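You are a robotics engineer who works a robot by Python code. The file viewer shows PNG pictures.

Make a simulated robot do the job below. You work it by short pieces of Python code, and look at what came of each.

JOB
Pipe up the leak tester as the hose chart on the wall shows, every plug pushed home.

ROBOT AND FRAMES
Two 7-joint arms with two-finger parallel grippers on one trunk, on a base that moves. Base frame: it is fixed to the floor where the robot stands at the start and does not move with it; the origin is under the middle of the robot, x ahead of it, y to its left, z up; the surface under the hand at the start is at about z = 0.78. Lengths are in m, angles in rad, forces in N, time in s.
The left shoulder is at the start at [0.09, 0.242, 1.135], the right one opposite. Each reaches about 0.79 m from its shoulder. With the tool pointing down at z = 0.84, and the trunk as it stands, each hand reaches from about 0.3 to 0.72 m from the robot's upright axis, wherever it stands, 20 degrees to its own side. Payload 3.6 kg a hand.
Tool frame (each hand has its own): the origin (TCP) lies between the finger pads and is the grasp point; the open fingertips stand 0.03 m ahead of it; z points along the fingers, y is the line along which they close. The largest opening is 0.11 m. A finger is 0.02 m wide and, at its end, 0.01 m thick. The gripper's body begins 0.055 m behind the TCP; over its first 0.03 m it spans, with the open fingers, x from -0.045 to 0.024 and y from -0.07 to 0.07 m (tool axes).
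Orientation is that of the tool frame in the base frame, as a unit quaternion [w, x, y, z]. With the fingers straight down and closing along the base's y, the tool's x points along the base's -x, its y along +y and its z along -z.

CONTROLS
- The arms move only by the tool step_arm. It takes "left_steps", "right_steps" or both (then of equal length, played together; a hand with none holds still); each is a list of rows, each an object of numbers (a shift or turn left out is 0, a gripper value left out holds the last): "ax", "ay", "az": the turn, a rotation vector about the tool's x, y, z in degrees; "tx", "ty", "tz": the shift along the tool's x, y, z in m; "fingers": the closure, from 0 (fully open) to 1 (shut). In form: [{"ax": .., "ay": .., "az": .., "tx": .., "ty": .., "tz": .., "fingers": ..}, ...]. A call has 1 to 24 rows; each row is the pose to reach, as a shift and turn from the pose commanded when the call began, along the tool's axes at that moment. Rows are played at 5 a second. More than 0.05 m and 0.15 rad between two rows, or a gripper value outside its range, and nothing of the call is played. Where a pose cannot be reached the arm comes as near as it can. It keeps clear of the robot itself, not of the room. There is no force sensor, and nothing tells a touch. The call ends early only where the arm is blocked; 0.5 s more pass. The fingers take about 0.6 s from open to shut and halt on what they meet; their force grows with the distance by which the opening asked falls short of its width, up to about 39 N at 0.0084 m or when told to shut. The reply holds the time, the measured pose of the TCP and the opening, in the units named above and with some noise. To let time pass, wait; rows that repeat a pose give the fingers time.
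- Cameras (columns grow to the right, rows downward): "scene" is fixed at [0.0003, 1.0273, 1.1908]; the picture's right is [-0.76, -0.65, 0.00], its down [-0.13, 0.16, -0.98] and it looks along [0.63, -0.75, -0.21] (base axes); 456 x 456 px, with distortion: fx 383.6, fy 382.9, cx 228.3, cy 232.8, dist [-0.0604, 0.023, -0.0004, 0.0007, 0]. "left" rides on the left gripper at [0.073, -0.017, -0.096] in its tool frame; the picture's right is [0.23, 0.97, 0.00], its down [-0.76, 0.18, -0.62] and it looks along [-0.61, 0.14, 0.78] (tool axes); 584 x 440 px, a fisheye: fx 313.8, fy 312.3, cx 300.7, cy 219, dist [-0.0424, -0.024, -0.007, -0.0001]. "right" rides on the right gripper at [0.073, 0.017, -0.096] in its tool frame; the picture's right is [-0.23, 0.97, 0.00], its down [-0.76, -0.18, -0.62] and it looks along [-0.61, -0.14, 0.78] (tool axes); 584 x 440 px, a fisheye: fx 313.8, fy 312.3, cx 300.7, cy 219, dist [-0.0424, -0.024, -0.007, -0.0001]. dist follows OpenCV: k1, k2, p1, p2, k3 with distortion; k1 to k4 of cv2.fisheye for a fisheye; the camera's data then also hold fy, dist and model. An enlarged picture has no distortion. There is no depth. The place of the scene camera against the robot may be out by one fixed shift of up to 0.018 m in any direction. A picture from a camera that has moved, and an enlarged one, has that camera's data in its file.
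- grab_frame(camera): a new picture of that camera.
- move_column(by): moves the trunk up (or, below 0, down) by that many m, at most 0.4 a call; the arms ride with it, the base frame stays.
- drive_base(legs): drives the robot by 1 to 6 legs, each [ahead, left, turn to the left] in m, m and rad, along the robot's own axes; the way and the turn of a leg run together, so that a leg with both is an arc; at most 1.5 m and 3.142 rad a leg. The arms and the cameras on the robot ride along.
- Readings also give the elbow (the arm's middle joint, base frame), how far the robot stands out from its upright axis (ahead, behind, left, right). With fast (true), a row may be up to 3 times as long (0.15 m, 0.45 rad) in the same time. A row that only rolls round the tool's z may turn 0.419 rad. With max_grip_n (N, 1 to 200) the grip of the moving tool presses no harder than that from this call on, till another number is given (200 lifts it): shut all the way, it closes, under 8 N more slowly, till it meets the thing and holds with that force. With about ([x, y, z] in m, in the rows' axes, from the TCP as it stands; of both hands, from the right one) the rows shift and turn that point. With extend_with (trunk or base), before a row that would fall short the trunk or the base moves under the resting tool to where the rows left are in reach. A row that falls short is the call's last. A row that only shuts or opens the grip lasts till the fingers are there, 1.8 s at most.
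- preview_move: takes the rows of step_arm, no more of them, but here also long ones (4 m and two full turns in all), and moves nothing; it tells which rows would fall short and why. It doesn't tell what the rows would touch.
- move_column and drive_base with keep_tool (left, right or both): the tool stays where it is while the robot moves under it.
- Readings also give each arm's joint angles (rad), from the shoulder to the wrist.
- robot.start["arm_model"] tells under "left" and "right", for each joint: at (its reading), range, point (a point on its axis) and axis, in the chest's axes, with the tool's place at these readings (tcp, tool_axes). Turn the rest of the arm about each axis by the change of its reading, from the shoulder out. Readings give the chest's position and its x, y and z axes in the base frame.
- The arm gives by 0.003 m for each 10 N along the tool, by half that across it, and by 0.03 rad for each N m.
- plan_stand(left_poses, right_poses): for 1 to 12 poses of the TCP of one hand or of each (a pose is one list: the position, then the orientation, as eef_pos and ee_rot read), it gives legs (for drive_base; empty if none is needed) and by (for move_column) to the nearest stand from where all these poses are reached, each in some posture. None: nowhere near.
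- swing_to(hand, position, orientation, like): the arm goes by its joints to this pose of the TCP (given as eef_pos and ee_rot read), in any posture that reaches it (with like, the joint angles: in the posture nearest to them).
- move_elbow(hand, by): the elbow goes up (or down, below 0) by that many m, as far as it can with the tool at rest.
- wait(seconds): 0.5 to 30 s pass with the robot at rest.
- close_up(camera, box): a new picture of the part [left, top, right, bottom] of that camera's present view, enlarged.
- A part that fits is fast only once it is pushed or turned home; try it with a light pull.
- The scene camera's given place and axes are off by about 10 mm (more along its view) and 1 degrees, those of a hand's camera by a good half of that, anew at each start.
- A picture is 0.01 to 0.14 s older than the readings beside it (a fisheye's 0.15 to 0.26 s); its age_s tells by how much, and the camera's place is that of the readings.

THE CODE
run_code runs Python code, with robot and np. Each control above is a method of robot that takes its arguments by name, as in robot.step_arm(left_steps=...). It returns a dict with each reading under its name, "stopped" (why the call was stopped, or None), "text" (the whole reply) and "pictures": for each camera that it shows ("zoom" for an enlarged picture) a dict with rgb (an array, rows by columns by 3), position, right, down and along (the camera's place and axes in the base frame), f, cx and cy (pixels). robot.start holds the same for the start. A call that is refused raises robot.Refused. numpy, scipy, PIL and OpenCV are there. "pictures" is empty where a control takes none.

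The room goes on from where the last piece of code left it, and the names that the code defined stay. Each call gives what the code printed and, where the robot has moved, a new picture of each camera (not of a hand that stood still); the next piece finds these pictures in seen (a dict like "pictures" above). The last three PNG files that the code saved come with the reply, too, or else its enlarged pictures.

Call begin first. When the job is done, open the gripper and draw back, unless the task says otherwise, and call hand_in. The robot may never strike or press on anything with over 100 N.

Request:
begin()

```text
The code runs in /workdir/runs/start0.
time_s: 0.0
left_eef_pos: [0.3283, 0.4905, 1.1461]
left_ee_rot: [0.0, 0.0, 1.0, 0.0]
left_width: 0.1099
left_joint angles: [0.552, 2.37, -0.34, 1.892, 2.861, -1.765, 0.539]
left_elbow: [0.0394, 0.4636, 1.3448]
right_eef_pos: [0.4113, 0.0194, 1.2493]
right_ee_rot: [0.0, 0.0, 1.0, -0.001]
right_width: 0.1098
right_joint angles: [2.569, 0.084, -1.634, 1.293, -1.593, 2.236, -2.67]
right_elbow: [0.31, -0.2395, 1.3582]
trunk travel left (down, up): [-0.251, 0.512]
robot x, y, heading: [-0.0029, 0.0046, -0.001]
stands out: [0.466, 0.27, 0.56, 0.305]
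chest position: [0.0711, 0.0005, 1.1383]
chest axes: [[0.9808, 0.0, -0.1949], [0.0, 1.0, -0.0002], [0.1949, 0.0002, 0.9808]]
at 0 s; pictures: scene, right, left
```

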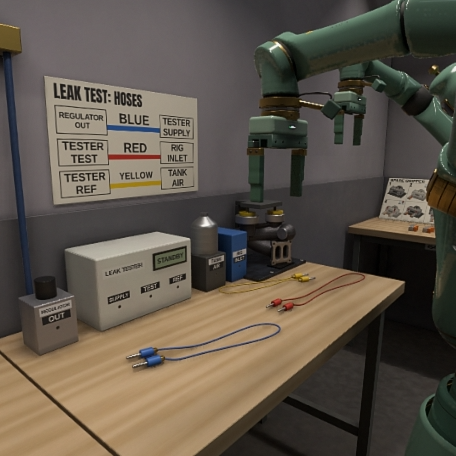

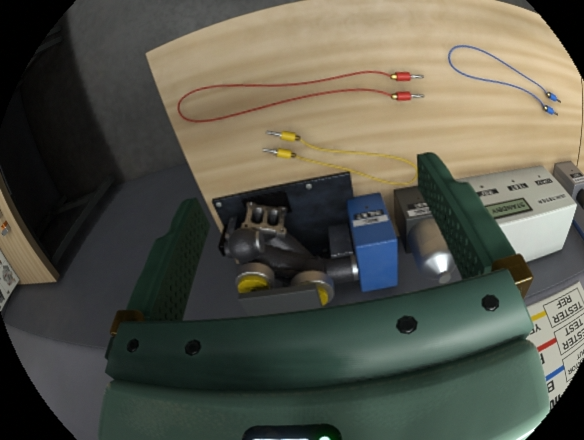

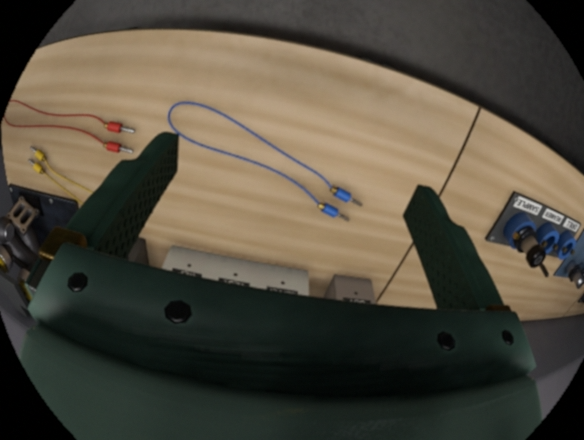

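```python
print(robot.start.keys())
for k,v in robot.start['pictures'].items():
    print(k,{a:b for a,b in v.items() if a!='rgb'})
print(robot.start['arm_model'])
from PIL import Image
for i,b in enumerate([[30,60,210,240],[10,210,200,400],[160,170,320,330]]):
    r=robot.close_up(camera='scene',box=b)
    Image.fromarray(r['pictures']['zoom']['rgb']).save(f'z{i}.png')
    print({a:b for a,b in r['pictures']['zoom'].items() if a!='rgb'},r['pictures']['zoom']['rgb'].shape)
```

```text
dict_keys(['stopped', 'text', 'time_s', 'left_eef_pos', 'left_ee_rot', 'left_width', 'left_joint angles', 'left_elbow', 'right_eef_pos', 'right_ee_rot', 'right_width', 'right_joint angles', 'right_elbow', 'trunk travel left (down, up)', 'robot x, y, heading', 'stands out', 'chest position', 'chest axes', 'pictures', 'arm_model'])
scene {'position': array([3.0000e-04, 1.0273e+00, 1.1908e+00]), 'right': array([-0.7633, -0.646 ,  0.    ]), 'down': array([-0.1342,  0.1586, -0.9782]), 'along': array([ 0.6319, -0.7467, -0.2078]), 'f': 383.6, 'cx': 228.3, 'cy': 232.8, 'fy': 382.9, 'dist': array([-0.0604,  0.023 , -0.0004,  0.0007,  0.    ]), 'model': 'radial', 'age_s': 0.064}
right {'position': array([0.3378, 0.0368, 1.3456]), 'right': array([ 2.273e-01,  9.738e-01, -4.000e-04]), 'down': array([ 0.761 , -0.1773,  0.6242]), 'along': array([ 0.6077, -0.142 , -0.7812]), 'f': 313.8, 'cx': 300.7, 'cy': 219.0, 'fy': 312.3, 'dist': array([-0.0424, -0.024 , -0.007 , -0.0001]), 'model': 'fisheye', 'age_s': 0.243}
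left {'position': array([0.2558, 0.4726, 1.2423]), 'right': array([-0.2275,  0.9737,  0.0014]), 'down': array([0.7619, 0.177 , 0.6231]), 'along': array([ 0.6065,  0.1429, -0.7822]), 'f': 313.8, 'cx': 300.7, 'cy': 219.0, 'fy': 312.3, 'dist': array([-0.0424, -0.024 , -0.007 , -0.0001]), 'model': 'fisheye', 'age_s': 0.24}
{'left': {'at': [0.55222, 2.37068, -0.33999, 1.89124, 2.8599, -1.764, 0.53931], 'range': [[-1.15192, 2.96706], [-0.40143, 2.56563], [-2.56563, 2.56563], [0.03491, 2.51327], [-2.86234, 2.86234], [-2.86234, 2.86234], [-3.00197, 3.00197]], 'point': [[0.0194, 0.1734, 0.0002], [0.0194, 0.2415, 0.0002], [-0.0158, 0.3067, 0.0574], [-0.0711, 0.4658, 0.1994], [0.0187, 0.488, 0.2273], [0.2138, 0.4894, 0.2449], [0.2245, 0.4895, 0.191]], 'axis': [[0.0, -1.0, -0.0002], [0.8511, -0.0001, 0.525], [0.3766, -0.6966, -0.6106], [0.0611, 0.6764, -0.734], [-0.9959, -0.0075, -0.0898], [-0.533, -0.7436, 0.4037], [-0.195, -0.0005, 0.9808]], 'slides': [False, False, False, False, False, False, False], 'tcp': [0.2508, 0.4895, 0.0585], 'tool_axes': [[-0.9808, -0.0009, -0.195], [-0.0009, 1.0, 0.0003], [0.195, 0.0005, -0.9808]]}, 'right': {'at': [2.56895, 0.08395, -1.63328, 1.29311, -1.59349, 2.23612, -2.67088], 'range': [[-1.15192, 2.96706], [-0.40143, 2.56563], [-2.56563, 2.56563], [0.03491, 2.51327], [-2.86234, 2.86234], [-2.86234, 2.86234], [-3.00197, 3.00197]], 'point': [[0.0194, -0.1739, 0.0002], [0.0194, -0.2419, 0.0001], [0.0699, -0.2498, 0.0786], [0.1906, -0.2391, 0.2626], [0.2273, -0.1634, 0.3102], [0.2747, 0.0194, 0.3621], [0.2854, 0.0194, 0.3082]], 'axis': [[0.0, -1.0, -0.0002], [0.8408, 0.0001, -0.5414], [0.5395, -0.084, 0.8378], [-0.8363, 0.0621, 0.5448], [0.242, 0.9334, 0.265], [-0.2884, 0.7716, -0.5669], [0.1945, 0.0002, -0.9809]], 'slides': [False, False, False, False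, False, False, False], 'tcp': [0.3116, 0.0194, 0.1757], 'tool_axes': [[-0.9809, -0.0007, -0.1945], [-0.0007, 1.0, 0.0001], [0.1945, 0.0002, -0.9809]]}}
{'position': array([3.0000e-04, 1.0273e+00, 1.1908e+00]), 'right': array([-0.7633, -0.646 ,  0.    ]), 'down': array([-0.1342,  0.1586, -0.9782]), 'along': array([ 0.6319, -0.7467, -0.2078]), 'f': 944.8, 'cx': 500.9, 'cy': 437.3, 'age_s': 0.064} (456, 456, 3)
{'position': array([3.0000e-04, 1.0273e+00, 1.1908e+00]), 'right': array([-0.7633, -0.646 ,  0.    ]), 'down': array([-0.1342,  0.1586, -0.9782]), 'along': array([ 0.6319, -0.7467, -0.2078]), 'f': 891.4, 'cx': 521.7, 'cy': 54.7, 'age_s': 0.064} (456, 456, 3)
{'position': array([3.0000e-04, 1.0273e+00, 1.1908e+00]), 'right': array([-0.7633, -0.646 ,  0.    ]), 'down': array([-0.1342,  0.1586, -0.9782]), 'along': array([ 0.6319, -0.7467, -0.2078]), 'f': 1084.8, 'cx': 194.6, 'cy': 178.5, 'age_s': 0.064} (456, 456, 3)
at 0 s; pictures: z0.png, z1.png, z2.png
```

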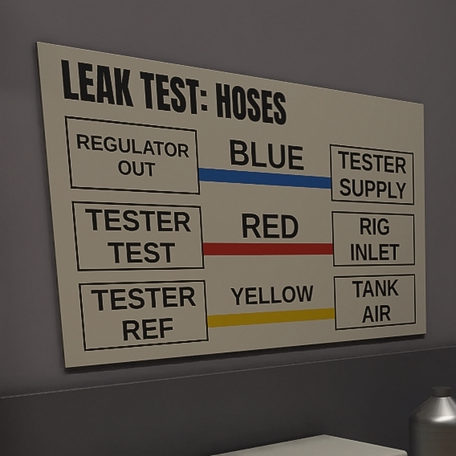

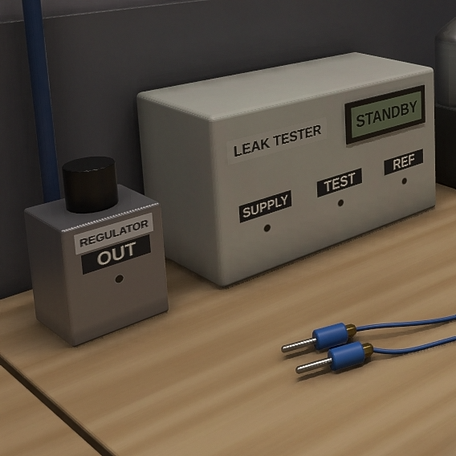

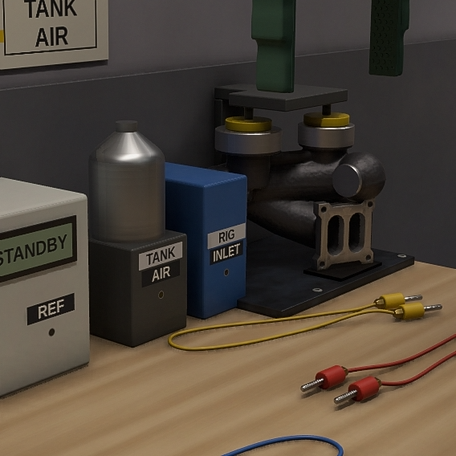

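```python
import cv2, time
from scipy.spatial.transform import Rotation as Rot
from scipy.optimize import least_squares
np.set_printoptions(precision=4,suppress=True,linewidth=160)
def q2R(q): return Rot.from_quat([q[1],q[2],q[3],q[0]]).as_matrix()
def R2q(R):
    q=Rot.from_matrix(R).as_quat(); return [float(q[3]),float(q[0]),float(q[1]),float(q[2])]
def camR(c):
    M=np.array([c['right'],c['down'],c['along']]).T
    u,s,vt=np.linalg.svd(M); return u@vt
def raycam(c,uv):
    K=np.array([[c['f'],0,c['cx']],[0,c.get('fy',c['f']),c['cy']],[0,0,1.]])
    p=np.array(uv,float).reshape(-1,1,2)
    m=c.get('model')
    if m=='fisheye': n=cv2.fisheye.undistortPoints(p,K,np.array(c['dist']))
    elif m=='radial': n=cv2.undistortPoints(p,K,np.array(c['dist']))
    else: n=(p-[c['cx'],c['cy']])/[K[0,0],K[1,1]]
    n=n.reshape(-1,2); d=np.c_[n,np.ones(len(n))]
    return (d/np.linalg.norm(d,axis=1)[:,None]).squeeze()
def ray(c,uv): return raycam(c,uv)@camR(c).T
def onz(c,uv,z):
    d=ray(c,uv); p=np.array(c['position']); return p+d*((z-p[2])/d[...,2])[...,None]
def projc(c,Q):
    Q=np.array(Q,float).reshape(-1,3)
    K=np.array([[c['f'],0,c['cx']],[0,c.get('fy',c['f']),c['cy']],[0,0,1.]])
    m=c.get('model')
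    if m=='fisheye':
        r=np.hypot(Q[:,0],Q[:,1]); th=np.arctan2(r,Q[:,2]); k=c['dist']
        td=th*(1+k[0]*th**2+k[1]*th**4+k[2]*th**6+k[3]*th**8)
        uv=Q[:,:2]/np.maximum(r,1e-9)[:,None]*td[:,None]*[K[0,0],K[1,1]]+[c['cx'],c['cy']]
    elif m=='radial': uv=cv2.projectPoints(Q,np.zeros(3),np.zeros(3),K,np.array(c['dist']))[0].reshape(-1,2)
    else: uv=Q[:,:2]/Q[:,2:]*[K[0,0],K[1,1]]+[c['cx'],c['cy']]
    return uv.squeeze()
def proj(c,P): return projc(c,(np.array(P,float).reshape(-1,3)-c['position'])@camR(c))
def tri(obs):
    A=np.zeros((3,3));b=np.zeros(3)
    for c,uv in obs:
        d=ray(c,uv);M=np.eye(3)-np.outer(d,d);A+=M;b+=M@c['position']
    P=np.linalg.solve(A,b)
    return P,[np.round(proj(c,P)-uv,1) for c,uv in obs]
S=robot.start['pictures']
print('blue1',tri([(S['scene'],(148,352)),(S['left'],(330,210))]))
print('blue2',tri([(S['scene'],(155,361)),(S['left'],(343,195))]))
print('blue1 LR',tri([(S['right'],(551,110)),(S['left'],(330,210))]))
print('red1',tri([(S['scene'],(277,302)),(S['left'],(113,147)),(S['right'],(403,96))]))
print('red2',tri([(S['scene'],(288,306)),(S['left'],(115,127)),(S['right'],(403,76))]))
print('yel1',onz(S['right'],[(286,154),(289,136)],0.788))
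print('reg',tri([(S['scene'],(58,327)),(S['left'],(354,290))]))
print('supply',tri([(S['scene'],(120,307)),(S['left'],(279,282)),(S['right'],(539,175))]))
print('test',tri([(S['scene'],(151,296)),(S['left'],(235,273)),(S['right'],(513,179))]))
print('ref',tri([(S['scene'],(178,286)),(S['left'],(187,262)),(S['right'],(482,185))]))
print('rig',tri([(S['scene'],(239,268)),(S['right'],(368,208))]))
for i,(cam,b) in enumerate([('left',[280,150,400,270]),('right',[330,150,570,300]),('right',[240,40,440,200])]):
    r=robot.close_up(camera=cam,box=b)
    Image.fromarray(r['pictures']['zoom']['rgb']).save(f'z{i}.png')
    print({a:b for a,b in r['pictures']['zoom'].items() if a!='rgb'},r['pictures']['zoom']['rgb'].shape)
print(r.keys())
```

```text
blue1 (array([0.5702, 0.6006, 0.7982]), [array([0.6, 0.5]), array([0.2, 0.9])])
blue2 (array([0.5333, 0.6132, 0.7983]), [array([0.5, 0.4]), array([0.2, 0.7])])
blue1 LR (array([0.5762, 0.6029, 0.7891]), [array([-0.2, -0.4]), array([0.1, 0.7])])
red1 (array([0.5266, 0.1891, 0.7887]), [array([2.6, 0.3]), array([1.9, 2.8]), array([-0.3,  0.4])])
red2 (array([0.4866, 0.1949, 0.7886]), [array([3.2, 0.7]), array([1.5, 3.6]), array([0.2, 0.6])])
yel1 [[ 0.6038 -0.0554  0.788 ]
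 [ 0.5669 -0.0399  0.788 ]]
reg (array([0.7361, 0.7016, 0.8354]), [array([0.7, 0.9]), array([0.2, 1. ])])
supply (array([0.7413, 0.5449, 0.8307]), [array([ 1.2, -0. ]), array([ 1.7, -1.1]), array([0. , 1.8])])
test (array([0.7399, 0.4527, 0.8298]), [array([1.3, 0.7]), array([ 1. , -0.4]), array([0.4, 1.7])])
ref (array([0.7393, 0.3558, 0.83  ]), [array([2.5, 0.7]), array([2.8, 1.7]), array([-0.5,  1.4])])
rig (array([0.7508, 0.0871, 0.8179]), [array([-0.1, -0.1]), array([-0.1, -0.2])])
{'position': array([0.2558, 0.4726, 1.2423]), 'right': array([-0.2275,  0.9737,  0.0014]), 'down': array([0.7619, 0.177 , 0.6231]), 'along': array([ 0.6065,  0.1429, -0.7822]), 'f': 1438.0, 'cx': 99.1, 'cy': 337.1, 'age_s': 0.24} (584, 584, 3)
{'position': array([0.3378, 0.0368, 1.3456]), 'right': array([ 0.2273,  0.9738, -0.0004]), 'down': array([ 0.761 , -0.1773,  0.6242]), 'along': array([ 0.6077, -0.142 , -0.7812]), 'f': 460.1, 'cx': -43.4, 'cy': 276.4, 'age_s': 0.243} (584, 584, 3)
{'position': array([0.3378, 0.0368, 1.3456]), 'right': array([ 0.2273,  0.9738, -0.0004]), 'down': array([ 0.761 , -0.1773,  0.6242]), 'along': array([ 0.6077, -0.142 , -0.7812]), 'f': 733.1, 'cx': 166.2, 'cy': 583.8, 'age_s': 0.243} (584, 584, 3)
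dict_keys(['stopped', 'text', '2.34 times; it has an f, cx and cy of its own', 'pictures'])
at 0 s; pictures: z0.png, z1.png, z2.png
```

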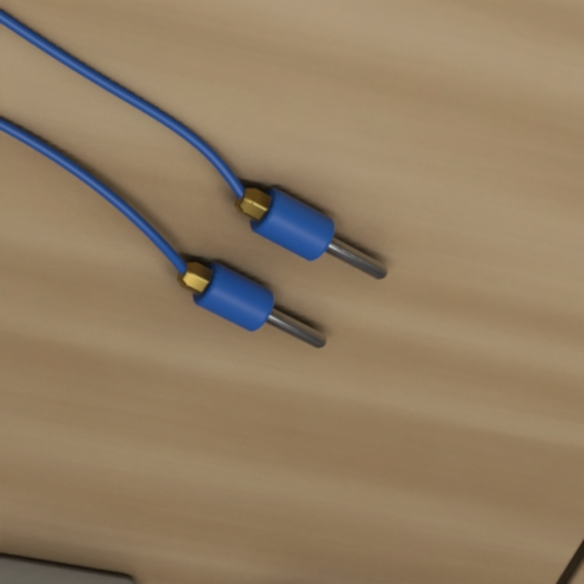

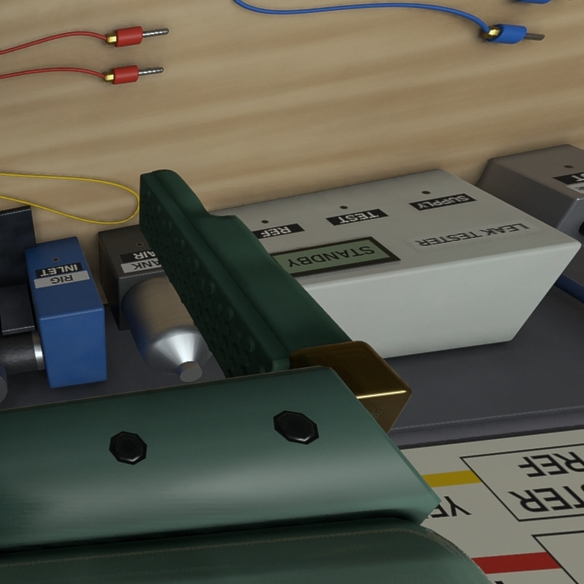

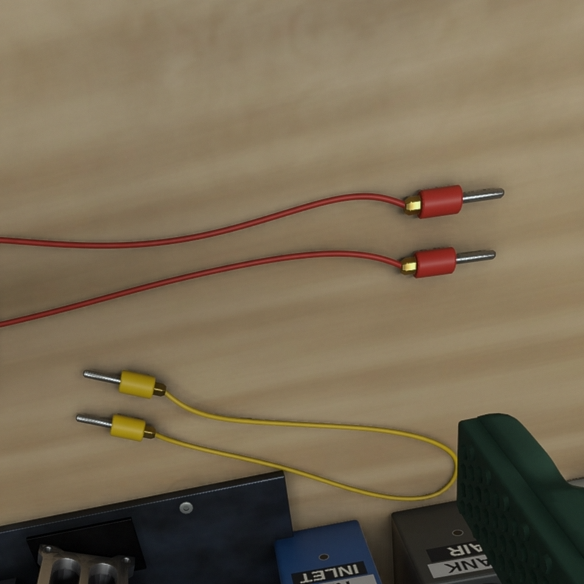

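```python
print('table corner',onz(S['right'],[(146,54),(280,5),(218,235)],0.78),onz(S['left'],[(130,29),(300,47),(480,107)],0.78))
print('rig plate',onz(S['right'],[(213,199),(350,172)],0.79))
ST=dict(robot.start)
def upd(r):
    for k,v in r.items():
        if k not in('pictures',): ST[k]=v
    if r.get('stopped'): print('STOPPED:',r['stopped'])
    return r
def pose(h): return np.array(ST[h+'_eef_pos'],float),q2R(ST[h+'_ee_rot'])
R0=np.array([[-1,0,0],[0,1,0],[0,0,-1.]])
def ori(yaw,tilt,roll=0):
    # yaw: heading of the plug (deg), tilt: fingers lean forward, roll: about the heading
    return Rot.from_euler('z',yaw,degrees=True).as_matrix()@Rot.from_euler('x',roll,degrees=True).as_matrix()@Rot.from_euler('y',-tilt,degrees=True).as_matrix()@R0
def mkrows(h,P,R,n=None,step=0.03,astep=0.12,fingers=None,frm=None):
    p0,Rc=pose(h) if frm is None else frm
    t=Rc.T@(np.array(P)-p0); rv=Rot.from_matrix(Rc.T@R).as_rotvec()
    if n is None: n=max(1,int(np.ceil(max(np.linalg.norm(t)/step,np.linalg.norm(rv)/astep))))
    rows=[]
    for i in range(1,n+1):
        s=i/n; a=np.degrees(rv*s)
        d=dict(tx=float(t[0]*s),ty=float(t[1]*s),tz=float(t[2]*s),ax=float(a[0]),ay=float(a[1]),az=float(a[2]))
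        if fingers is not None: d['fingers']=float(fingers)
        rows.append(d)
    return rows
def err(h,P,R):
    p,Rc=pose(h); return np.array(P)-p, np.degrees(Rot.from_matrix(R@Rc.T).as_rotvec())
def go(h,P,R=None,step=0.03,astep=0.12,fingers=None,v=True,**kw):
    if R is None: R=pose(h)[1]
    while True:
        rows=mkrows(h,P,R,step=step,astep=astep,fingers=fingers)
        r=upd(robot.step_arm(**{h+'_steps':rows[:24]},**kw))
        if len(rows)<=24 or r.get('stopped'): break
    e=err(h,P,R)
    if v: print(h,'at',pose(h)[0],'err mm',np.round(e[0]*1000,1),'deg',np.round(e[1],2),'w',ST[h+'_width'],'q',ST[h+'_joint angles'])
    return r
def pv(h,P,R):
    rows=mkrows(h,P,R); 
    if len(rows)>24: rows=mkrows(h,P,R,n=24)
    r=robot.preview_move(**{h+'_steps':rows}); print(r['text']); return r
AM=robot.start['arm_model']
def fk(h,q,full=False):
    m=AM[h]; R=np.eye(3); t=np.zeros(3); pts=[]
    for i in range(7):
        a=np.array(m['axis'][i]);a/=np.linalg.norm(a); p=np.array(m['point'][i])
        pts.append(R@p+t)
        Ri=Rot.from_rotvec(a*(q[i]-m['at'][i])).as_matrix()
        t=R@(p-Ri@p)+t; R=R@Ri
    P=R@np.array(m['tcp'])+t; RR=R@np.array(m['tool_axes']).T
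    return (P,RR,pts) if full else (P,RR)
def chest(): return np.array(ST['chest position']),np.array(ST['chest axes']).T
cp,cR=chest()
for h in('left','right'):
    P,R=fk(h,ST[h+'_joint angles']); print(cp+cR@P,cR@R)
pv('left',[0.58,0.55,0.95],ori(0,30));pv('right',[0.55,0.1,0.97],ori(0,30))
print(robot.plan_stand(left_poses=[[0.70,0.70,0.85]+R2q(ori(0,30)),[0.70,0.545,0.85]+R2q(ori(0,30)),[0.56,0.58,0.81]+R2q(ori(72,30))])['text'])
```

```text
table corner [[ 0.314  -0.2626  0.78  ]
 [ 0.312   0.0063  0.78  ]
 [ 0.7809 -0.2771  0.78  ]] [[0.3002 0.2071 0.78  ]
 [0.307  0.4842 0.78  ]
 [0.304  0.8007 0.78  ]]
rig plate [[ 0.6701 -0.2411  0.79  ]
 [ 0.672   0.0627  0.79  ]]
[0.3283 0.4897 1.1463] [[-1.      0.0007 -0.0014]
 [ 0.0005  1.     -0.001 ]
 [ 0.0014 -0.0011 -1.    ]]
[0.4111 0.0198 1.2498] [[-1.      0.0007 -0.0008]
 [ 0.0006  1.     -0.0002]
 [ 0.0008 -0.0002 -1.    ]]
every row is in reach
every row is in reach
legs: [[0.225, 0.15, 0.0]]
by: 0.0
at 0 s; pictures: scene
```

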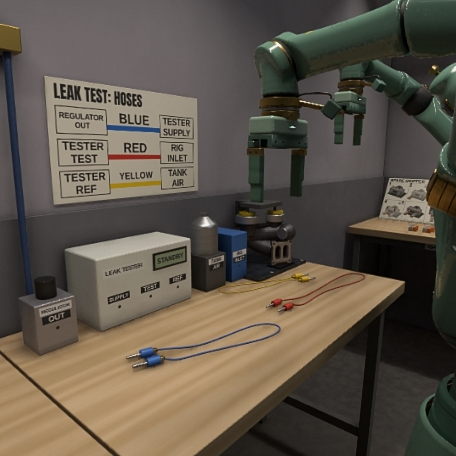

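```python
go('left',[0.56,0.52,0.96],ori(0,30));go('right',[0.55,0.1,0.97],ori(0,30))
print(ST['text'])
```

```text
left at [0.5596 0.5197 0.9595] err mm [0.4 0.3 0.5] deg [-0.08 -0.09 -0.14] w 0.1099 q [-0.468, 1.972, 0.311, 1.566, 2.018, -0.796, 0.394]
right at [0.5485 0.0995 0.9706] err mm [ 1.5  0.5 -0.6] deg [ 0.11 -0.09  0.03] w 0.1098 q [2.061, -0.14, -1.902, 1.388, -2.178, 1.471, -1.97]
time_s: 5.2
left_eef_pos: [0.5595, 0.5197, 0.9596]
left_ee_rot: [0.259, -0.002, 0.966, 0.001]
left_width: 0.1099
left_joint angles: [-0.44, 1.967, 0.304, 1.574, 2.014, -0.81, 0.401]
left_elbow: [0.1898, 0.5246, 1.2173]
right_eef_pos: [0.5485, 0.0995, 0.9706]
right_ee_rot: [0.258, 0.0, 0.966, -0.001]
right_width: 0.1098
right_joint angles: [2.061, -0.14, -1.902, 1.388, -2.178, 1.471, -1.97]
right_elbow: [0.3851, -0.1723, 1.2087]
right joints allow a turn about the tool's z of: [5.236, -1.047]
trunk travel left (down, up): [-0.251, 0.512]
robot x, y, heading: [-0.0029, 0.0046, -0.001]
stands out: [0.584, 0.27, 0.599, 0.302]
chest position: [0.0724, 0.001, 1.1332]
chest axes: [[0.9799, 0.0, -0.1994], [0.0, 1.0, -0.0002], [0.1994, 0.0002, 0.9799]]
at 5 s; pictures: scene, right, left
```

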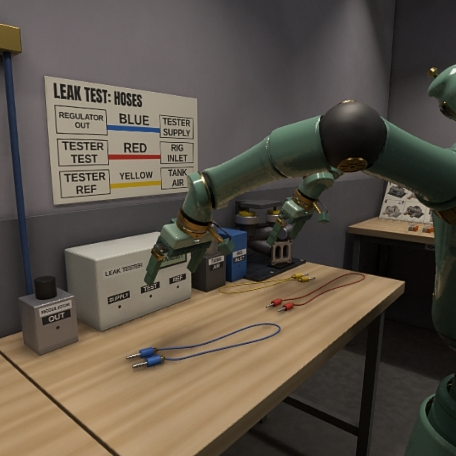

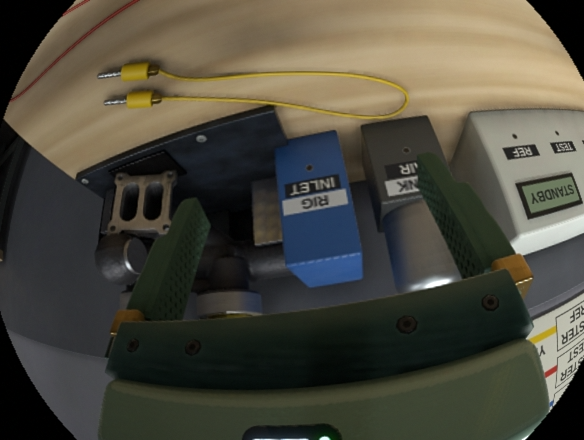

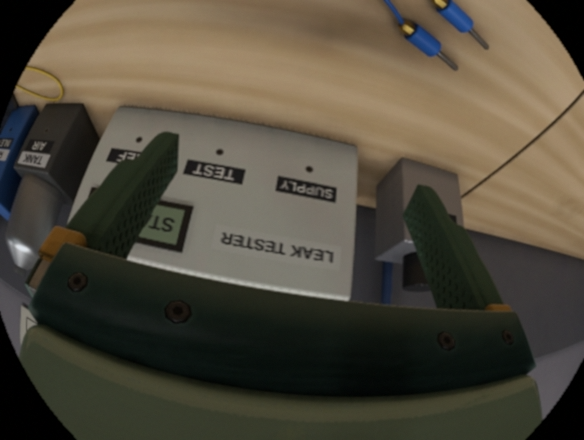

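```python
def grab(cam): return robot.grab_frame(camera=cam)['pictures'][cam]
def zoom(cam,uv,w=100,h=None):
    h=h or w
    W,H=(456,456) if cam=='scene' else (584,440)
    x0=int(np.clip(uv[0]-w/2,0,W-w)); y0=int(np.clip(uv[1]-h/2,0,H-h))
    return robot.close_up(camera=cam,box=[x0,y0,x0+int(w),y0+int(h)])['pictures']['zoom']
def save(c,n): Image.fromarray(c['rgb'] if isinstance(c,dict) else c).save(n+'.png')
H0=dict(reg=[0.736,0.70,0.83],supply=[0.741,0.545,0.83],test=[0.740,0.453,0.83],ref=[0.739,0.356,0.83])
print(tri([(S['scene'],(217,279)),(seen['right'],(402,152))]),tri([(S['scene'],(239,268)),(seen['right'],(309,168))]))
z=zoom('left',(309,169),70);save(z,'z0');print(z['f'])
z=zoom('right',(309,168),70);save(z,'z1')
z=zoom('right',(135,85),100);save(z,'z2')
```

```text
(array([0.7519, 0.1984, 0.8167]), [array([-1.2, -2.6]), array([-1.8, -7. ])]) (array([0.7538, 0.0855, 0.8202]), [array([-0.6, -1.1]), array([-0.9, -3.2])])
2178.6
at 5 s; pictures: z0.png, z1.png, z2.png
```

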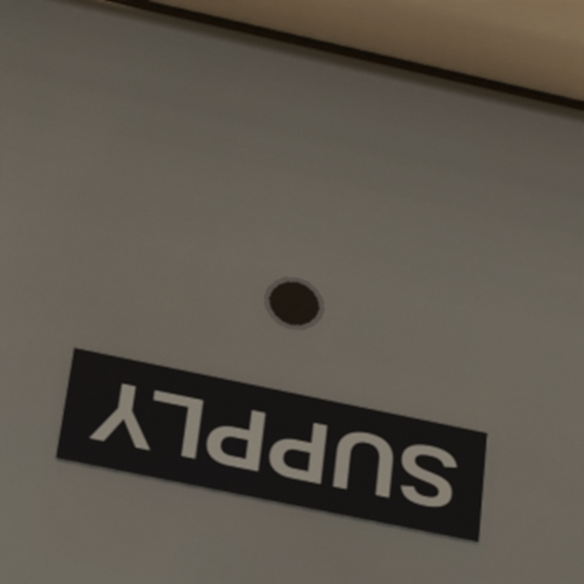

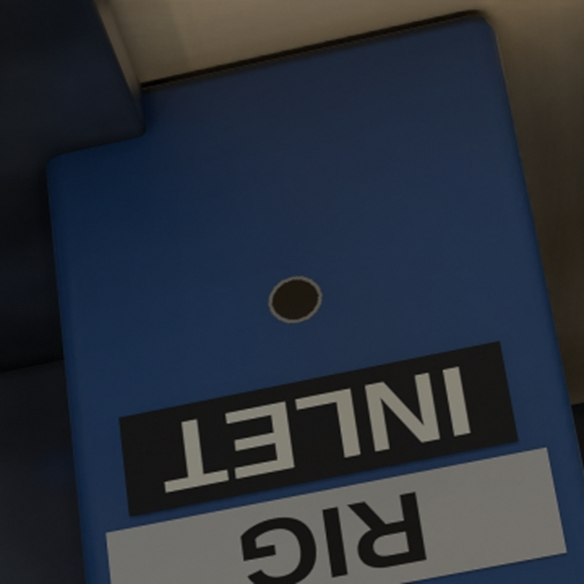

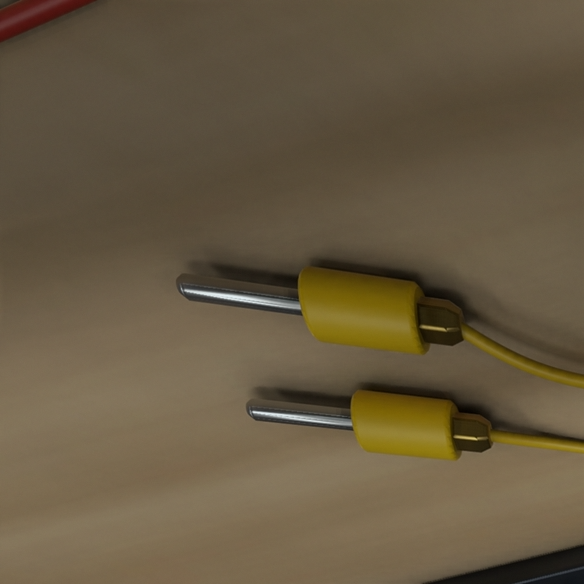

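```python
H0.update(tank=[0.745,0.198,0.826],rig=[0.748,0.087,0.826])
CAL={'left':np.zeros(6),'right':np.zeros(6),'scene':np.zeros(6)}
def fix(c,cam,cal=None):
    x=CAL[cam] if cal is None else cal
    R=camR(c); d=dict(c); R2=R@Rot.from_rotvec(x[:3]).as_matrix()
    d['position']=np.array(c['position'])+R@x[3:]; d['right'],d['down'],d['along']=R2.T
    return d
def findhole(z,uv,rpx,tol):
    g=cv2.GaussianBlur(z['rgb'].astype(np.float32).max(2),(0,0),1.2)
    k=int(rpx*5)|1
    bg=cv2.morphologyEx(g,cv2.MORPH_CLOSE,cv2.getStructuringElement(cv2.MORPH_ELLIPSE,(k,k)))
    best=None
    for th in(0.62,0.7,0.8,0.5):
        m=(g<bg*th).astype(np.uint8)
        cs,_=cv2.findContours(m,cv2.RETR_EXTERNAL,cv2.CHAIN_APPROX_NONE)
        for c in cs:
            A=cv2.contourArea(c)
            if len(c)<12 or not(0.25<A/(np.pi*rpx**2)<1.9): continue
            (x,y),(a,b),an=cv2.fitEllipse(c)
            if abs(A/(np.pi*a*b/4)-1)>0.03 or min(a,b)/max(a,b)<0.3 or not(0.65<max(a,b)/2/rpx<1.7): continue
            d=np.hypot(x-uv[0],y-uv[1])
            if d<tol and(best is None or d<best[0]): best=(d,(x,y),(a,b,an))
        if best: break
    return best
OBS=[]
def obsholes(cam,names=None,tolm=0.018,keep=True):
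    c=grab(cam); out={}
    for n in names or H0:
        P=np.array(H0[n]); cf=fix(c,cam); uv=proj(cf,P)
        if not(40<uv[0]<544 and 30<uv[1]<300): continue
        z=zoom(cam,uv,80); zf=fix(z,cam); Q=(P-zf['position'])@camR(zf)
        b=findhole(z,proj(zf,P),0.0036*z['f']/Q[2],tolm*z['f']/Q[2])
        if b:
            o=dict(cam=cam,n=n,c={k:v for k,v in z.items() if k!='rgb'},uv=np.array(b[1]),ell=b[2],t=ST['time_s'],tcp=pose(cam) if cam!='scene' else None)
            out[n]=o
            if keep: OBS.append(o)
    print(cam,{n:np.round(o['uv']-proj(fix(o['c'],cam),H0[n])) for n,o in out.items()})
    return out
t0=time.time()
obsholes('left');obsholes('right');print(time.time()-t0)
for (PL,oL),(PR,oR) in [(([0.60,0.60,0.92],(20,35,0)),([0.60,0.17,0.94],(20,35,0))),
                        (([0.58,0.50,0.90],(-20,35,0)),([0.58,0.10,0.91],(-15,35,0))),
                        (([0.60,0.52,0.98],(0,10,0)),([0.58,0.15,1.0],(0,10,0)))]:
    go('left',PL,ori(*oL));go('right',PR,ori(*oR));upd(robot.wait(seconds=0.5))
    obsholes('left');obsholes('right')
print(time.time()-t0)
```

```text
left {'supply': array([36.,  4.]), 'test': array([-12.,  -5.]), 'ref': array([-19.,  -5.])}
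right {'ref': array([8., 7.]), 'tank': array([26., 14.]), 'rig': array([ 4., 13.])}
12.369390726089478
left at [0.6008 0.5984 0.9206] err mm [-0.8  1.6 -0.6] deg [ 0.05 -0.03  0.34] w 0.1099 q [-0.761, 2.103, 0.342, 1.25, 2.002, -0.555, 0.565]
right at [0.5992 0.1684 0.94  ] err mm [0.8 1.6 0. ] deg [-0.04 -0.16  0.3 ] w 0.1098 q [1.895, -0.286, -1.897, 1.023, -2.159, 1.175, -2.325]
left {'reg': array([60., 19.]), 'supply': array([ 29., -21.]), 'test': array([-22., -28.])}
right {'supply': array([23.,  9.]), 'test': array([22., 16.]), 'tank': array([50., 35.]), 'rig': array([-0., 21.])}
left at [0.5784 0.5002 0.9017] err mm [ 1.6 -0.2 -1.7] deg [ 0.14  0.19 -0.05] w 0.1099 q [-0.885, 1.902, 0.668, 1.436, 2.257, -0.679, -0.283]
right at [0.5803 0.1021 0.9097] err mm [-0.3 -2.1  0.3] deg [ 0.16 -0.05 -0.25] w 0.1098 q [1.937, -0.297, -2.04, 1.134, -2.265, 1.497, -1.777]
left {'reg': array([60.,  8.]), 'supply': array([53., -1.]), 'test': array([-7., -1.]), 'ref': array([-19.,   3.])}
right {'tank': array([16., 32.]), 'rig': array([-29.,  45.])}
left at [0.5993 0.5209 0.9803] err mm [ 0.7 -0.9 -0.3] deg [-0.01 -0.02  0.11] w 0.1099 q [-0.805, 2.29, 0.541, 1.021, 2.604, -1.346, 0.262]
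right at [0.5796 0.1425 0.986 ] err mm [ 0.4  7.5 14. ] deg [0.47 4.59 2.57] w 0.1098 q [1.887, -0.405, -1.634, 0.66, -2.208, 1.785, -2.581]
left {'supply': array([ 39., -14.]), 'test': array([ -6., -21.])}
right {'ref': array([9., 3.]), 'tank': array([11., -1.]), 'rig': array([-26.,  -6.])}
54.82734751701355
at 17 s; pictures: scene, right, left, 064_zoom.png, 065_zoom.png, 066_zoom.png
```

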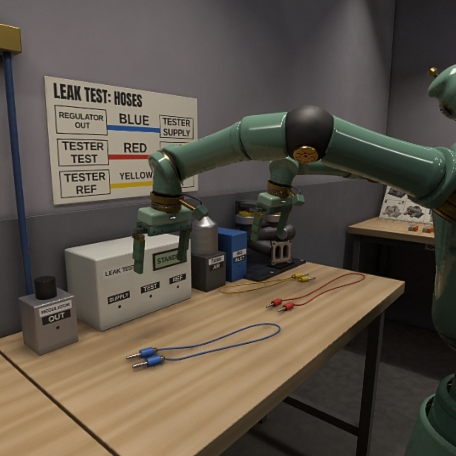

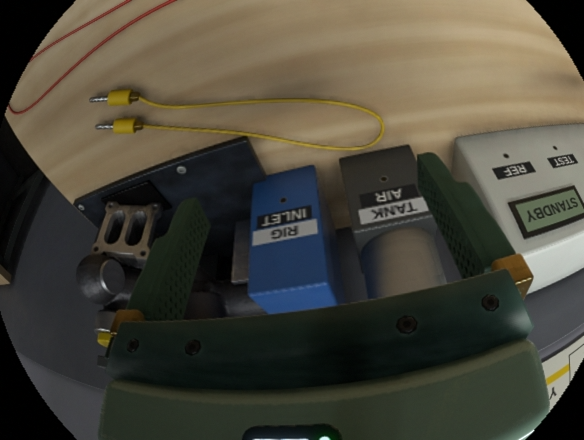

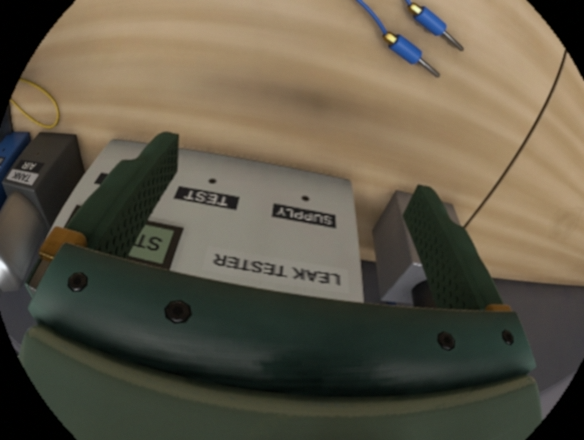

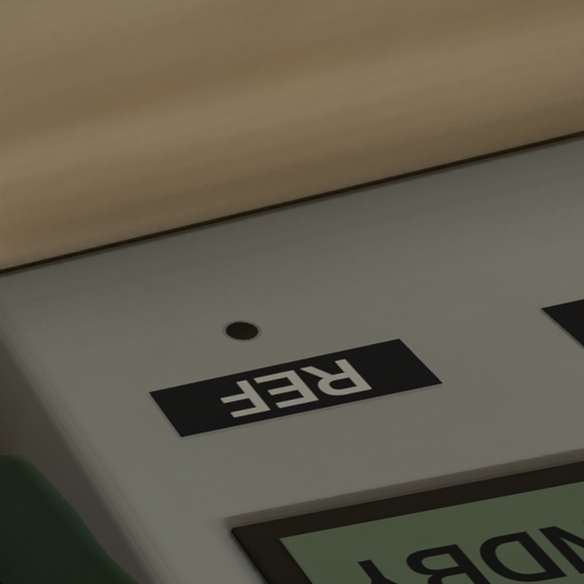

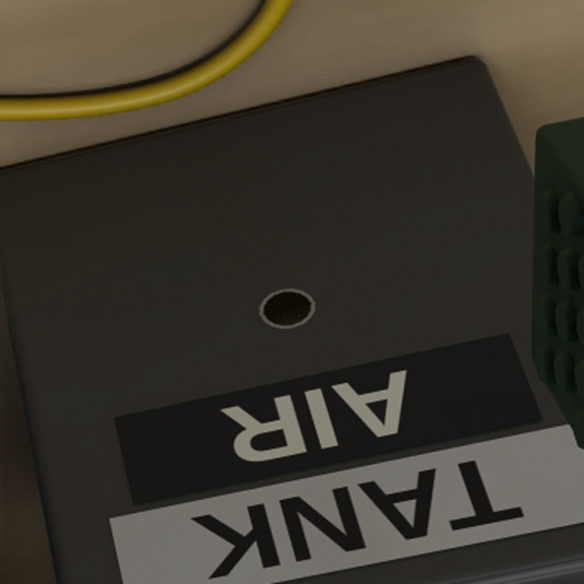

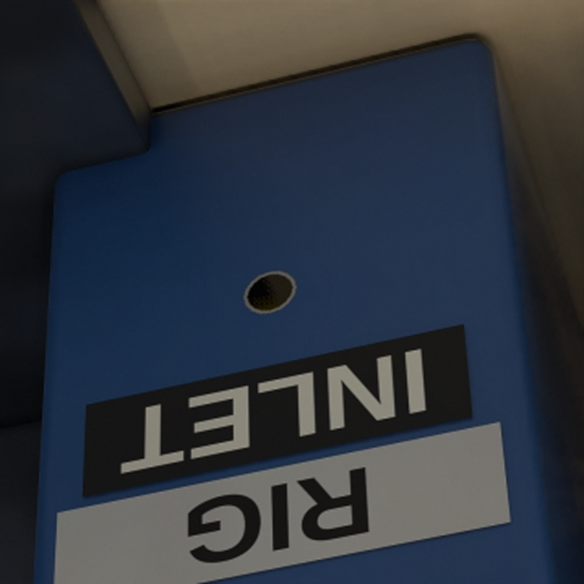

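```python
def BA(obs,v=True,free=('left','right')):
    names=sorted({o['n'] for o in obs})
    def unpack(x):
        cal={k:(x[6*i:6*i+6] if k in free else CAL[k]) for i,k in enumerate(('left','right','scene'))}
        return cal,{n:x[18+3*i:21+3*i] for i,n in enumerate(names)}
    def res(x,pri=True):
        cal,Hh=unpack(x); r=[]
        for o in obs:
            cf=fix(o['c'],o['cam'],cal[o['cam']]); Q=(Hh[o['n']]-cf['position'])@camR(cf)
            d=raycam(o['c'],o['uv']); e=(Q/np.linalg.norm(Q)-d)*np.linalg.norm(Q)*1000
            r+=list(e/0.3)
        if pri:
            for i in range(3): r+=list(x[6*i:6*i+3]/0.012)+list(x[6*i+3:6*i+6]/0.005)
        return np.array(r)
    x0=np.r_[CAL['left'],CAL['right'],CAL['scene'],np.concatenate([H0[n] for n in names])]
    s=least_squares(res,x0,loss='soft_l1',f_scale=2,x_scale=0.001)
    cal,Hh=unpack(s.x); sd=np.sqrt(np.diag(np.linalg.pinv(s.jac.T@s.jac)))
    if v:
        e=res(s.x,False).reshape(-1,3)*0.3
        print('rms mm',np.sqrt((e**2).sum(1).mean())); print([(o['cam'][0],o['n'],round(float(np.linalg.norm(k)),2)) for o,k in zip(obs,e)])
        for i,k in enumerate(('left','right','scene')): print(k,np.degrees(cal[k][:3]),cal[k][3:]*1000,'sd',np.degrees(sd[6*i:6*i+3]),sd[6*i+3:6*i+6]*1000)
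        for i,n in enumerate(names): print(n,Hh[n],sd[18+3*i:21+3*i]*1000)
    return cal,Hh
cal,Hh=BA(OBS)
CAL.update(cal);H0.update(Hh)
for o in OBS:
    if o['n'] in('supply','rig'):
        p,R=o['tcp']; print(o['cam'],R.T@(o['c']['position']-p),Rot.from_matrix(R.T@camR(o['c'])).as_rotvec())
```

```text
rms mm 0.46548809366781596
[('l', 'supply', 0.14), ('l', 'test', 0.4), ('l', 'ref', 0.78), ('r', 'ref', 0.38), ('r', 'tank', 0.64), ('r', 'rig', 1.26), ('l', 'reg', 0.08), ('l', 'supply', 0.85), ('l', 'test', 0.24), ('r', 'supply', 0.21), ('r', 'test', 0.24), ('r', 'tank', 0.18), ('r', 'rig', 0.1), ('l', 'reg', 0.08), ('l', 'supply', 0.47), ('l', 'test', 0.23), ('l', 'ref', 0.4), ('r', 'tank', 0.37), ('r', 'rig', 0.27), ('l', 'supply', 0.26), ('l', 'test', 0.23), ('r', 'ref', 0.32), ('r', 'tank', 0.3), ('r', 'rig', 0.6)]
left [2.2718 1.2939 0.4499] [-7.2284  9.3541  6.2413] sd [0.1906 0.2593 0.1524] [1.1316 1.8346 0.5974]
right [0.3607 0.1745 0.2867] [-3.2754 -4.597  -6.405 ] sd [0.2992 0.2104 0.1979] [1.9996 2.0511 0.7778]
scene [0. 0. 0.] [0. 0. 0.] sd [0.6875 0.6875 0.6875] [5. 5. 5.]
ref [0.7314 0.3589 0.8306] [0.9053 1.8181 1.2888]
reg [0.7043 0.6869 0.8465] [4.0124 3.127  2.7647]
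rig [0.7242 0.0877 0.834 ] [2.1103 1.6002 1.4764]
supply [0.7304 0.5488 0.8327] [1.1992 1.4569 1.2302]
tank [0.7258 0.1989 0.8338] [1.6955 1.6427 1.5053]
test [0.7301 0.454  0.8324] [0.8866 1.6738 1.2905]
left [ 0.0705 -0.0172 -0.096 ] [-0.5663 -0.4518  1.2879]
right [ 0.0721  0.0175 -0.0932] [-0.4802 -0.601   1.7234]
left [ 0.0732 -0.0152 -0.0975] [-0.5674 -0.4538  1.283 ]
right [ 0.0723  0.0177 -0.0967] [-0.4765 -0.606   1.7214]
right [ 0.0723  0.0177 -0.0967] [-0.4765 -0.606   1.7214]
left [ 0.0714 -0.0161 -0.0946] [-0.5661 -0.4523  1.2852]
right [ 0.0727  0.0171 -0.0965] [-0.4792 -0.6027  1.7232]
left [ 0.0715 -0.0171 -0.0964] [-0.5658 -0.4503  1.2864]
right [ 0.0736  0.016  -0.0949] [-0.4772 -0.6034  1.7248]
at 17 s; pictures: none, as the robot has not moved
```

```python
for i in range(5):
    r=upd(robot.wait(seconds=0.5)); c=grab('left'); z=zoom('left',(305,198),80)
    b=findhole(z,proj(fix(z,'left'),H0['supply']),22,100)
    print(r['time_s'],r['left_eef_pos'],r['left_ee_rot'],c['position'],z['position'],z['along'],np.round(b[1],1),r['chest position'],r['left_joint angles'])
print(robot.grab_frame(camera='left')['text'])
print(robot.close_up(camera='left',box=[200,100,300,200])['text'])
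```

```text
17.0 [0.6009, 0.5205, 0.979] [0.087, 0.002, 0.996, 0.001] [0.5137 0.5035 1.0614] [0.5137 0.5035 1.0614] [ 0.7334  0.1397 -0.6653] [295.5 300.7] [0.0728, 0.0011, 1.1333] [-0.808, 2.292, 0.543, 1.018, 2.602, -1.344, 0.258]
17.5 [0.6009, 0.5205, 0.979] [0.087, 0.002, 0.996, 0.001] [0.5137 0.5035 1.0614] [0.5137 0.5035 1.0614] [ 0.7334  0.1397 -0.6653] [295.6 300.8] [0.0728, 0.0011, 1.1333] [-0.808, 2.292, 0.543, 1.018, 2.602, -1.344, 0.258]
18.1 [0.6009, 0.5205, 0.979] [0.087, 0.002, 0.996, 0.001] [0.5137 0.5035 1.0614] [0.5137 0.5035 1.0614] [ 0.7333  0.1397 -0.6653] [295.5 300.8] [0.0728, 0.0011, 1.1333] [-0.808, 2.292, 0.543, 1.018, 2.602, -1.344, 0.258]
18.6 [0.6009, 0.5205, 0.979] [0.087, 0.002, 0.996, 0.001] [0.5137 0.5035 1.0614] [0.5137 0.5035 1.0614] [ 0.7333  0.1397 -0.6653] [295.4 300.8] [0.0728, 0.0011, 1.1333] [-0.808, 2.292, 0.543, 1.018, 2.602, -1.344, 0.258]
19.1 [0.6009, 0.5205, 0.979] [0.087, 0.002, 0.996, 0.001] [0.5137 0.5035 1.0614] [0.5137 0.5035 1.0614] [ 0.7333  0.1397 -0.6654] [295.5 300.9] [0.0728, 0.0011, 1.1333] [-0.808, 2.292, 0.543, 1.018, 2.602, -1.344, 0.258]
taken
5.15 times; it has an f, cx and cy of its own
at 19 s; pictures: scene, 079_zoom.png, 082_zoom.png, 084_zoom.png
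```

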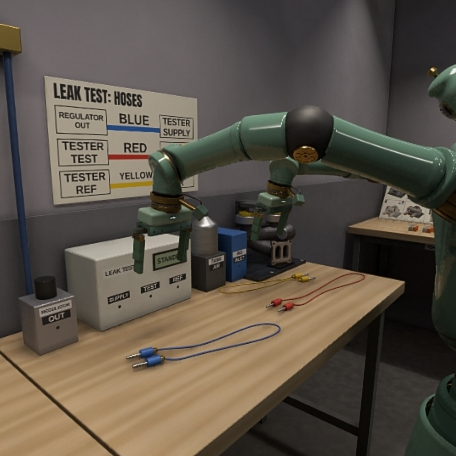

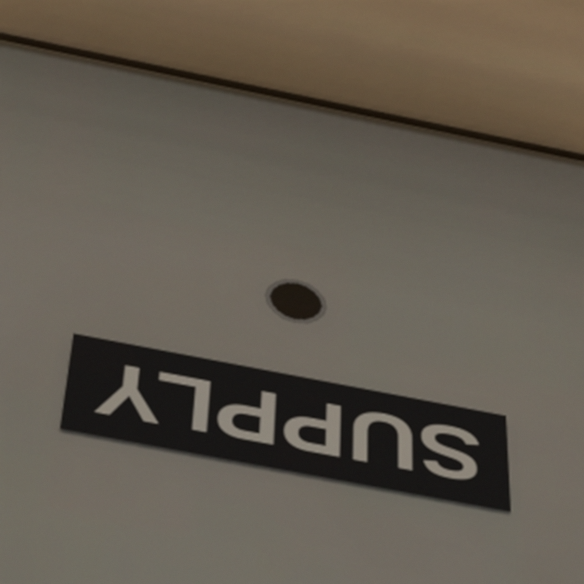

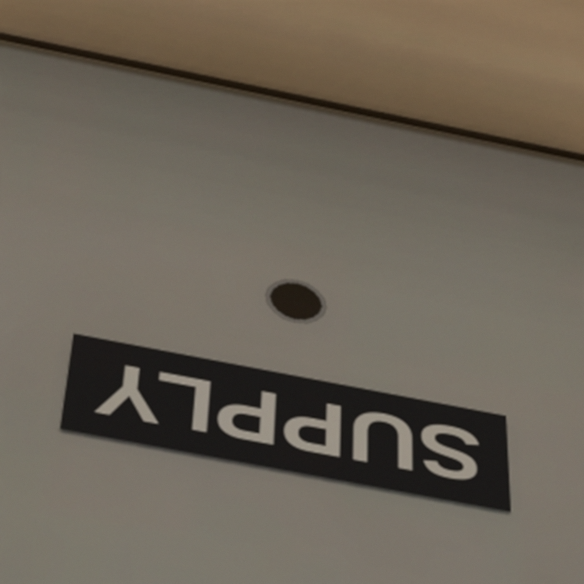

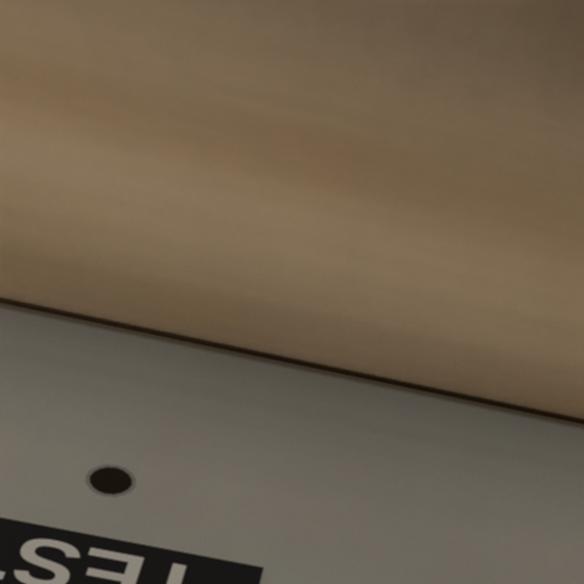

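```python
L=[]
for i in range(8):
    s=0.004*(1 if i%2==0 else -1)
    upd(robot.step_arm(left_steps=[dict(ty=s),dict(ty=s)])); r=upd(robot.wait(seconds=0.5))
    z=zoom('left',(305,198),80); zf=fix(z,'left')
    b=findhole(z,proj(zf,H0['supply']),22,100)
    cp,cR=chest(); P,R=fk('left',r['left_joint angles'])
    print(r['left_eef_pos'],r['left_ee_rot'],'cam',z['position'],z['along'],'fk',cp+cR@P,np.round(b[1],1),np.round(b[1]-proj(zf,H0['supply']),1))
```

```text
[0.5996, 0.5241, 0.9797] [0.087, 0.002, 0.996, 0.001] cam [0.5135 0.5079 1.0631] [ 0.7326  0.1387 -0.6664] fk [0.6003 0.5247 0.9808] [272.1 289.7] [ 3.4 -2.1]
[0.5998, 0.5203, 0.98] [0.087, 0.002, 0.996, 0.001] cam [0.5122 0.5027 1.0613] [ 0.733   0.1373 -0.6662] fk [0.5999 0.5199 0.9796] [300.6 301.6] [ -4.3 -11.3]
[0.6006, 0.5234, 0.9805] [0.086, 0.002, 0.996, 0.0] cam [0.5122 0.509  1.062 ] [ 0.7327  0.1381 -0.6664] fk [0.5998 0.5249 0.9802] [273.5 295.8] [12.9 -6.3]
[0.5997, 0.5189, 0.9801] [0.086, 0.002, 0.996, 0.0] cam [0.5112 0.503  1.0616] [ 0.7326  0.1403 -0.6661] fk [0.5995 0.5206 0.9811] [302.6 300.9] [  8.  -14.7]
[0.5997, 0.5239, 0.9798] [0.086, 0.002, 0.996, 0.0] cam [0.5106 0.5064 1.0612] [ 0.7339  0.138  -0.6651] fk [0.5997 0.524  0.9805] [275.5 294.3] [ -0.7 -19.1]
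[0.6007, 0.519, 0.9811] [0.086, 0.002, 0.996, 0.0] cam [0.5135 0.5035 1.0621] [ 0.734   0.1405 -0.6644] fk [0.5995 0.52   0.9805] [303.4 297. ] [7.9 0.9]
[0.6, 0.5236, 0.9802] [0.086, 0.002, 0.996, 0.0] cam [0.5126 0.5067 1.0607] [ 0.734   0.1385 -0.6649] fk [0.6005 0.5239 0.9808] [277.3 293.2] [  0.7 -11.5]
[0.5996, 0.5197, 0.9813] [0.086, 0.002, 0.996, 0.0] cam [0.512 0.505 1.063] [ 0.7338  0.1385 -0.6652] fk [0.6    0.5207 0.9807] [299.1 297.5] [12.  -2.3]
at 28 s; pictures: scene, 103_zoom.png, 106_zoom.png, 109_zoom.png
```

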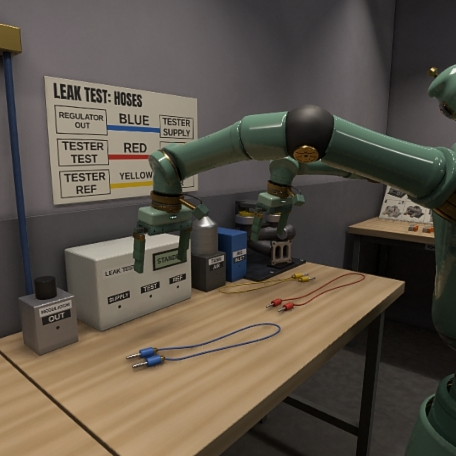

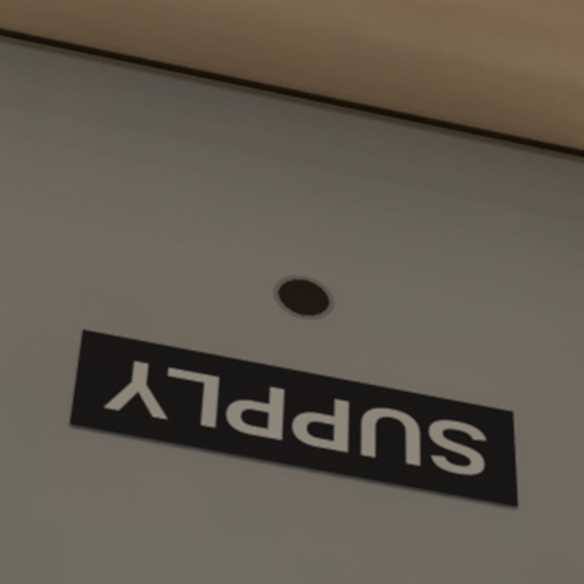

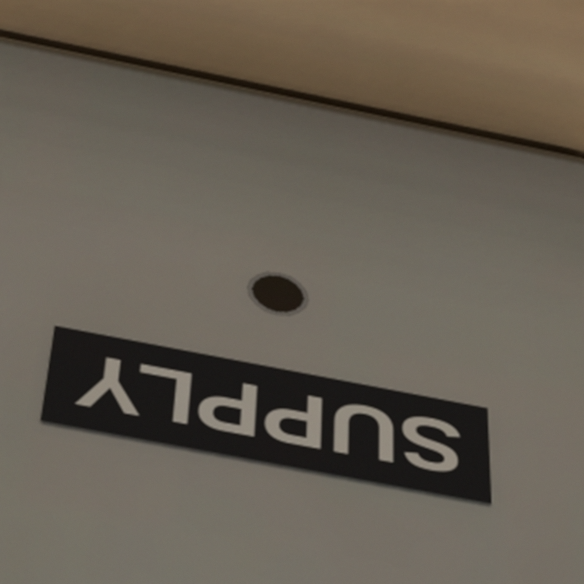

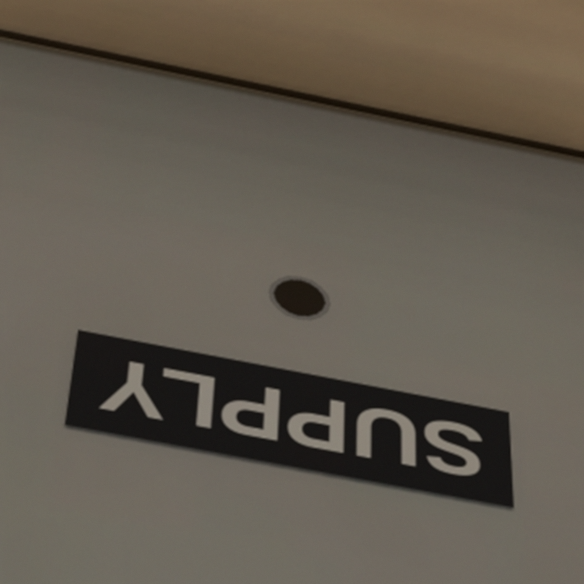

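```python
print(onz(S['left'],[(487,238),(515,193),(583,222)],0.78))
go('right',[0.52,-0.02,1.0],ori(0,25))
go('left',[0.40,0.52,1.05],ori(0,-25))
```

```text
[[0.5713 0.9936 0.78  ]
 [0.4386 0.9931 0.78  ]
 [0.4306 1.3995 0.78  ]]
right at [ 0.5196 -0.0221  0.9999] err mm [0.4 2.1 0.1] deg [-0.11 -0.04 -0.02] w 0.1098 q [1.937, 0.302, -1.625, 1.826, -2.426, 1.819, -2.171]
left at [0.4169 0.5238 1.0438] err mm [-16.9  -3.8   6.2] deg [0.14 3.44 0.09] w 0.1099 q [-0.396, 2.03, 0.473, 1.424, 2.857, -2.33, 0.932]
at 32 s; pictures: scene, right, left
```

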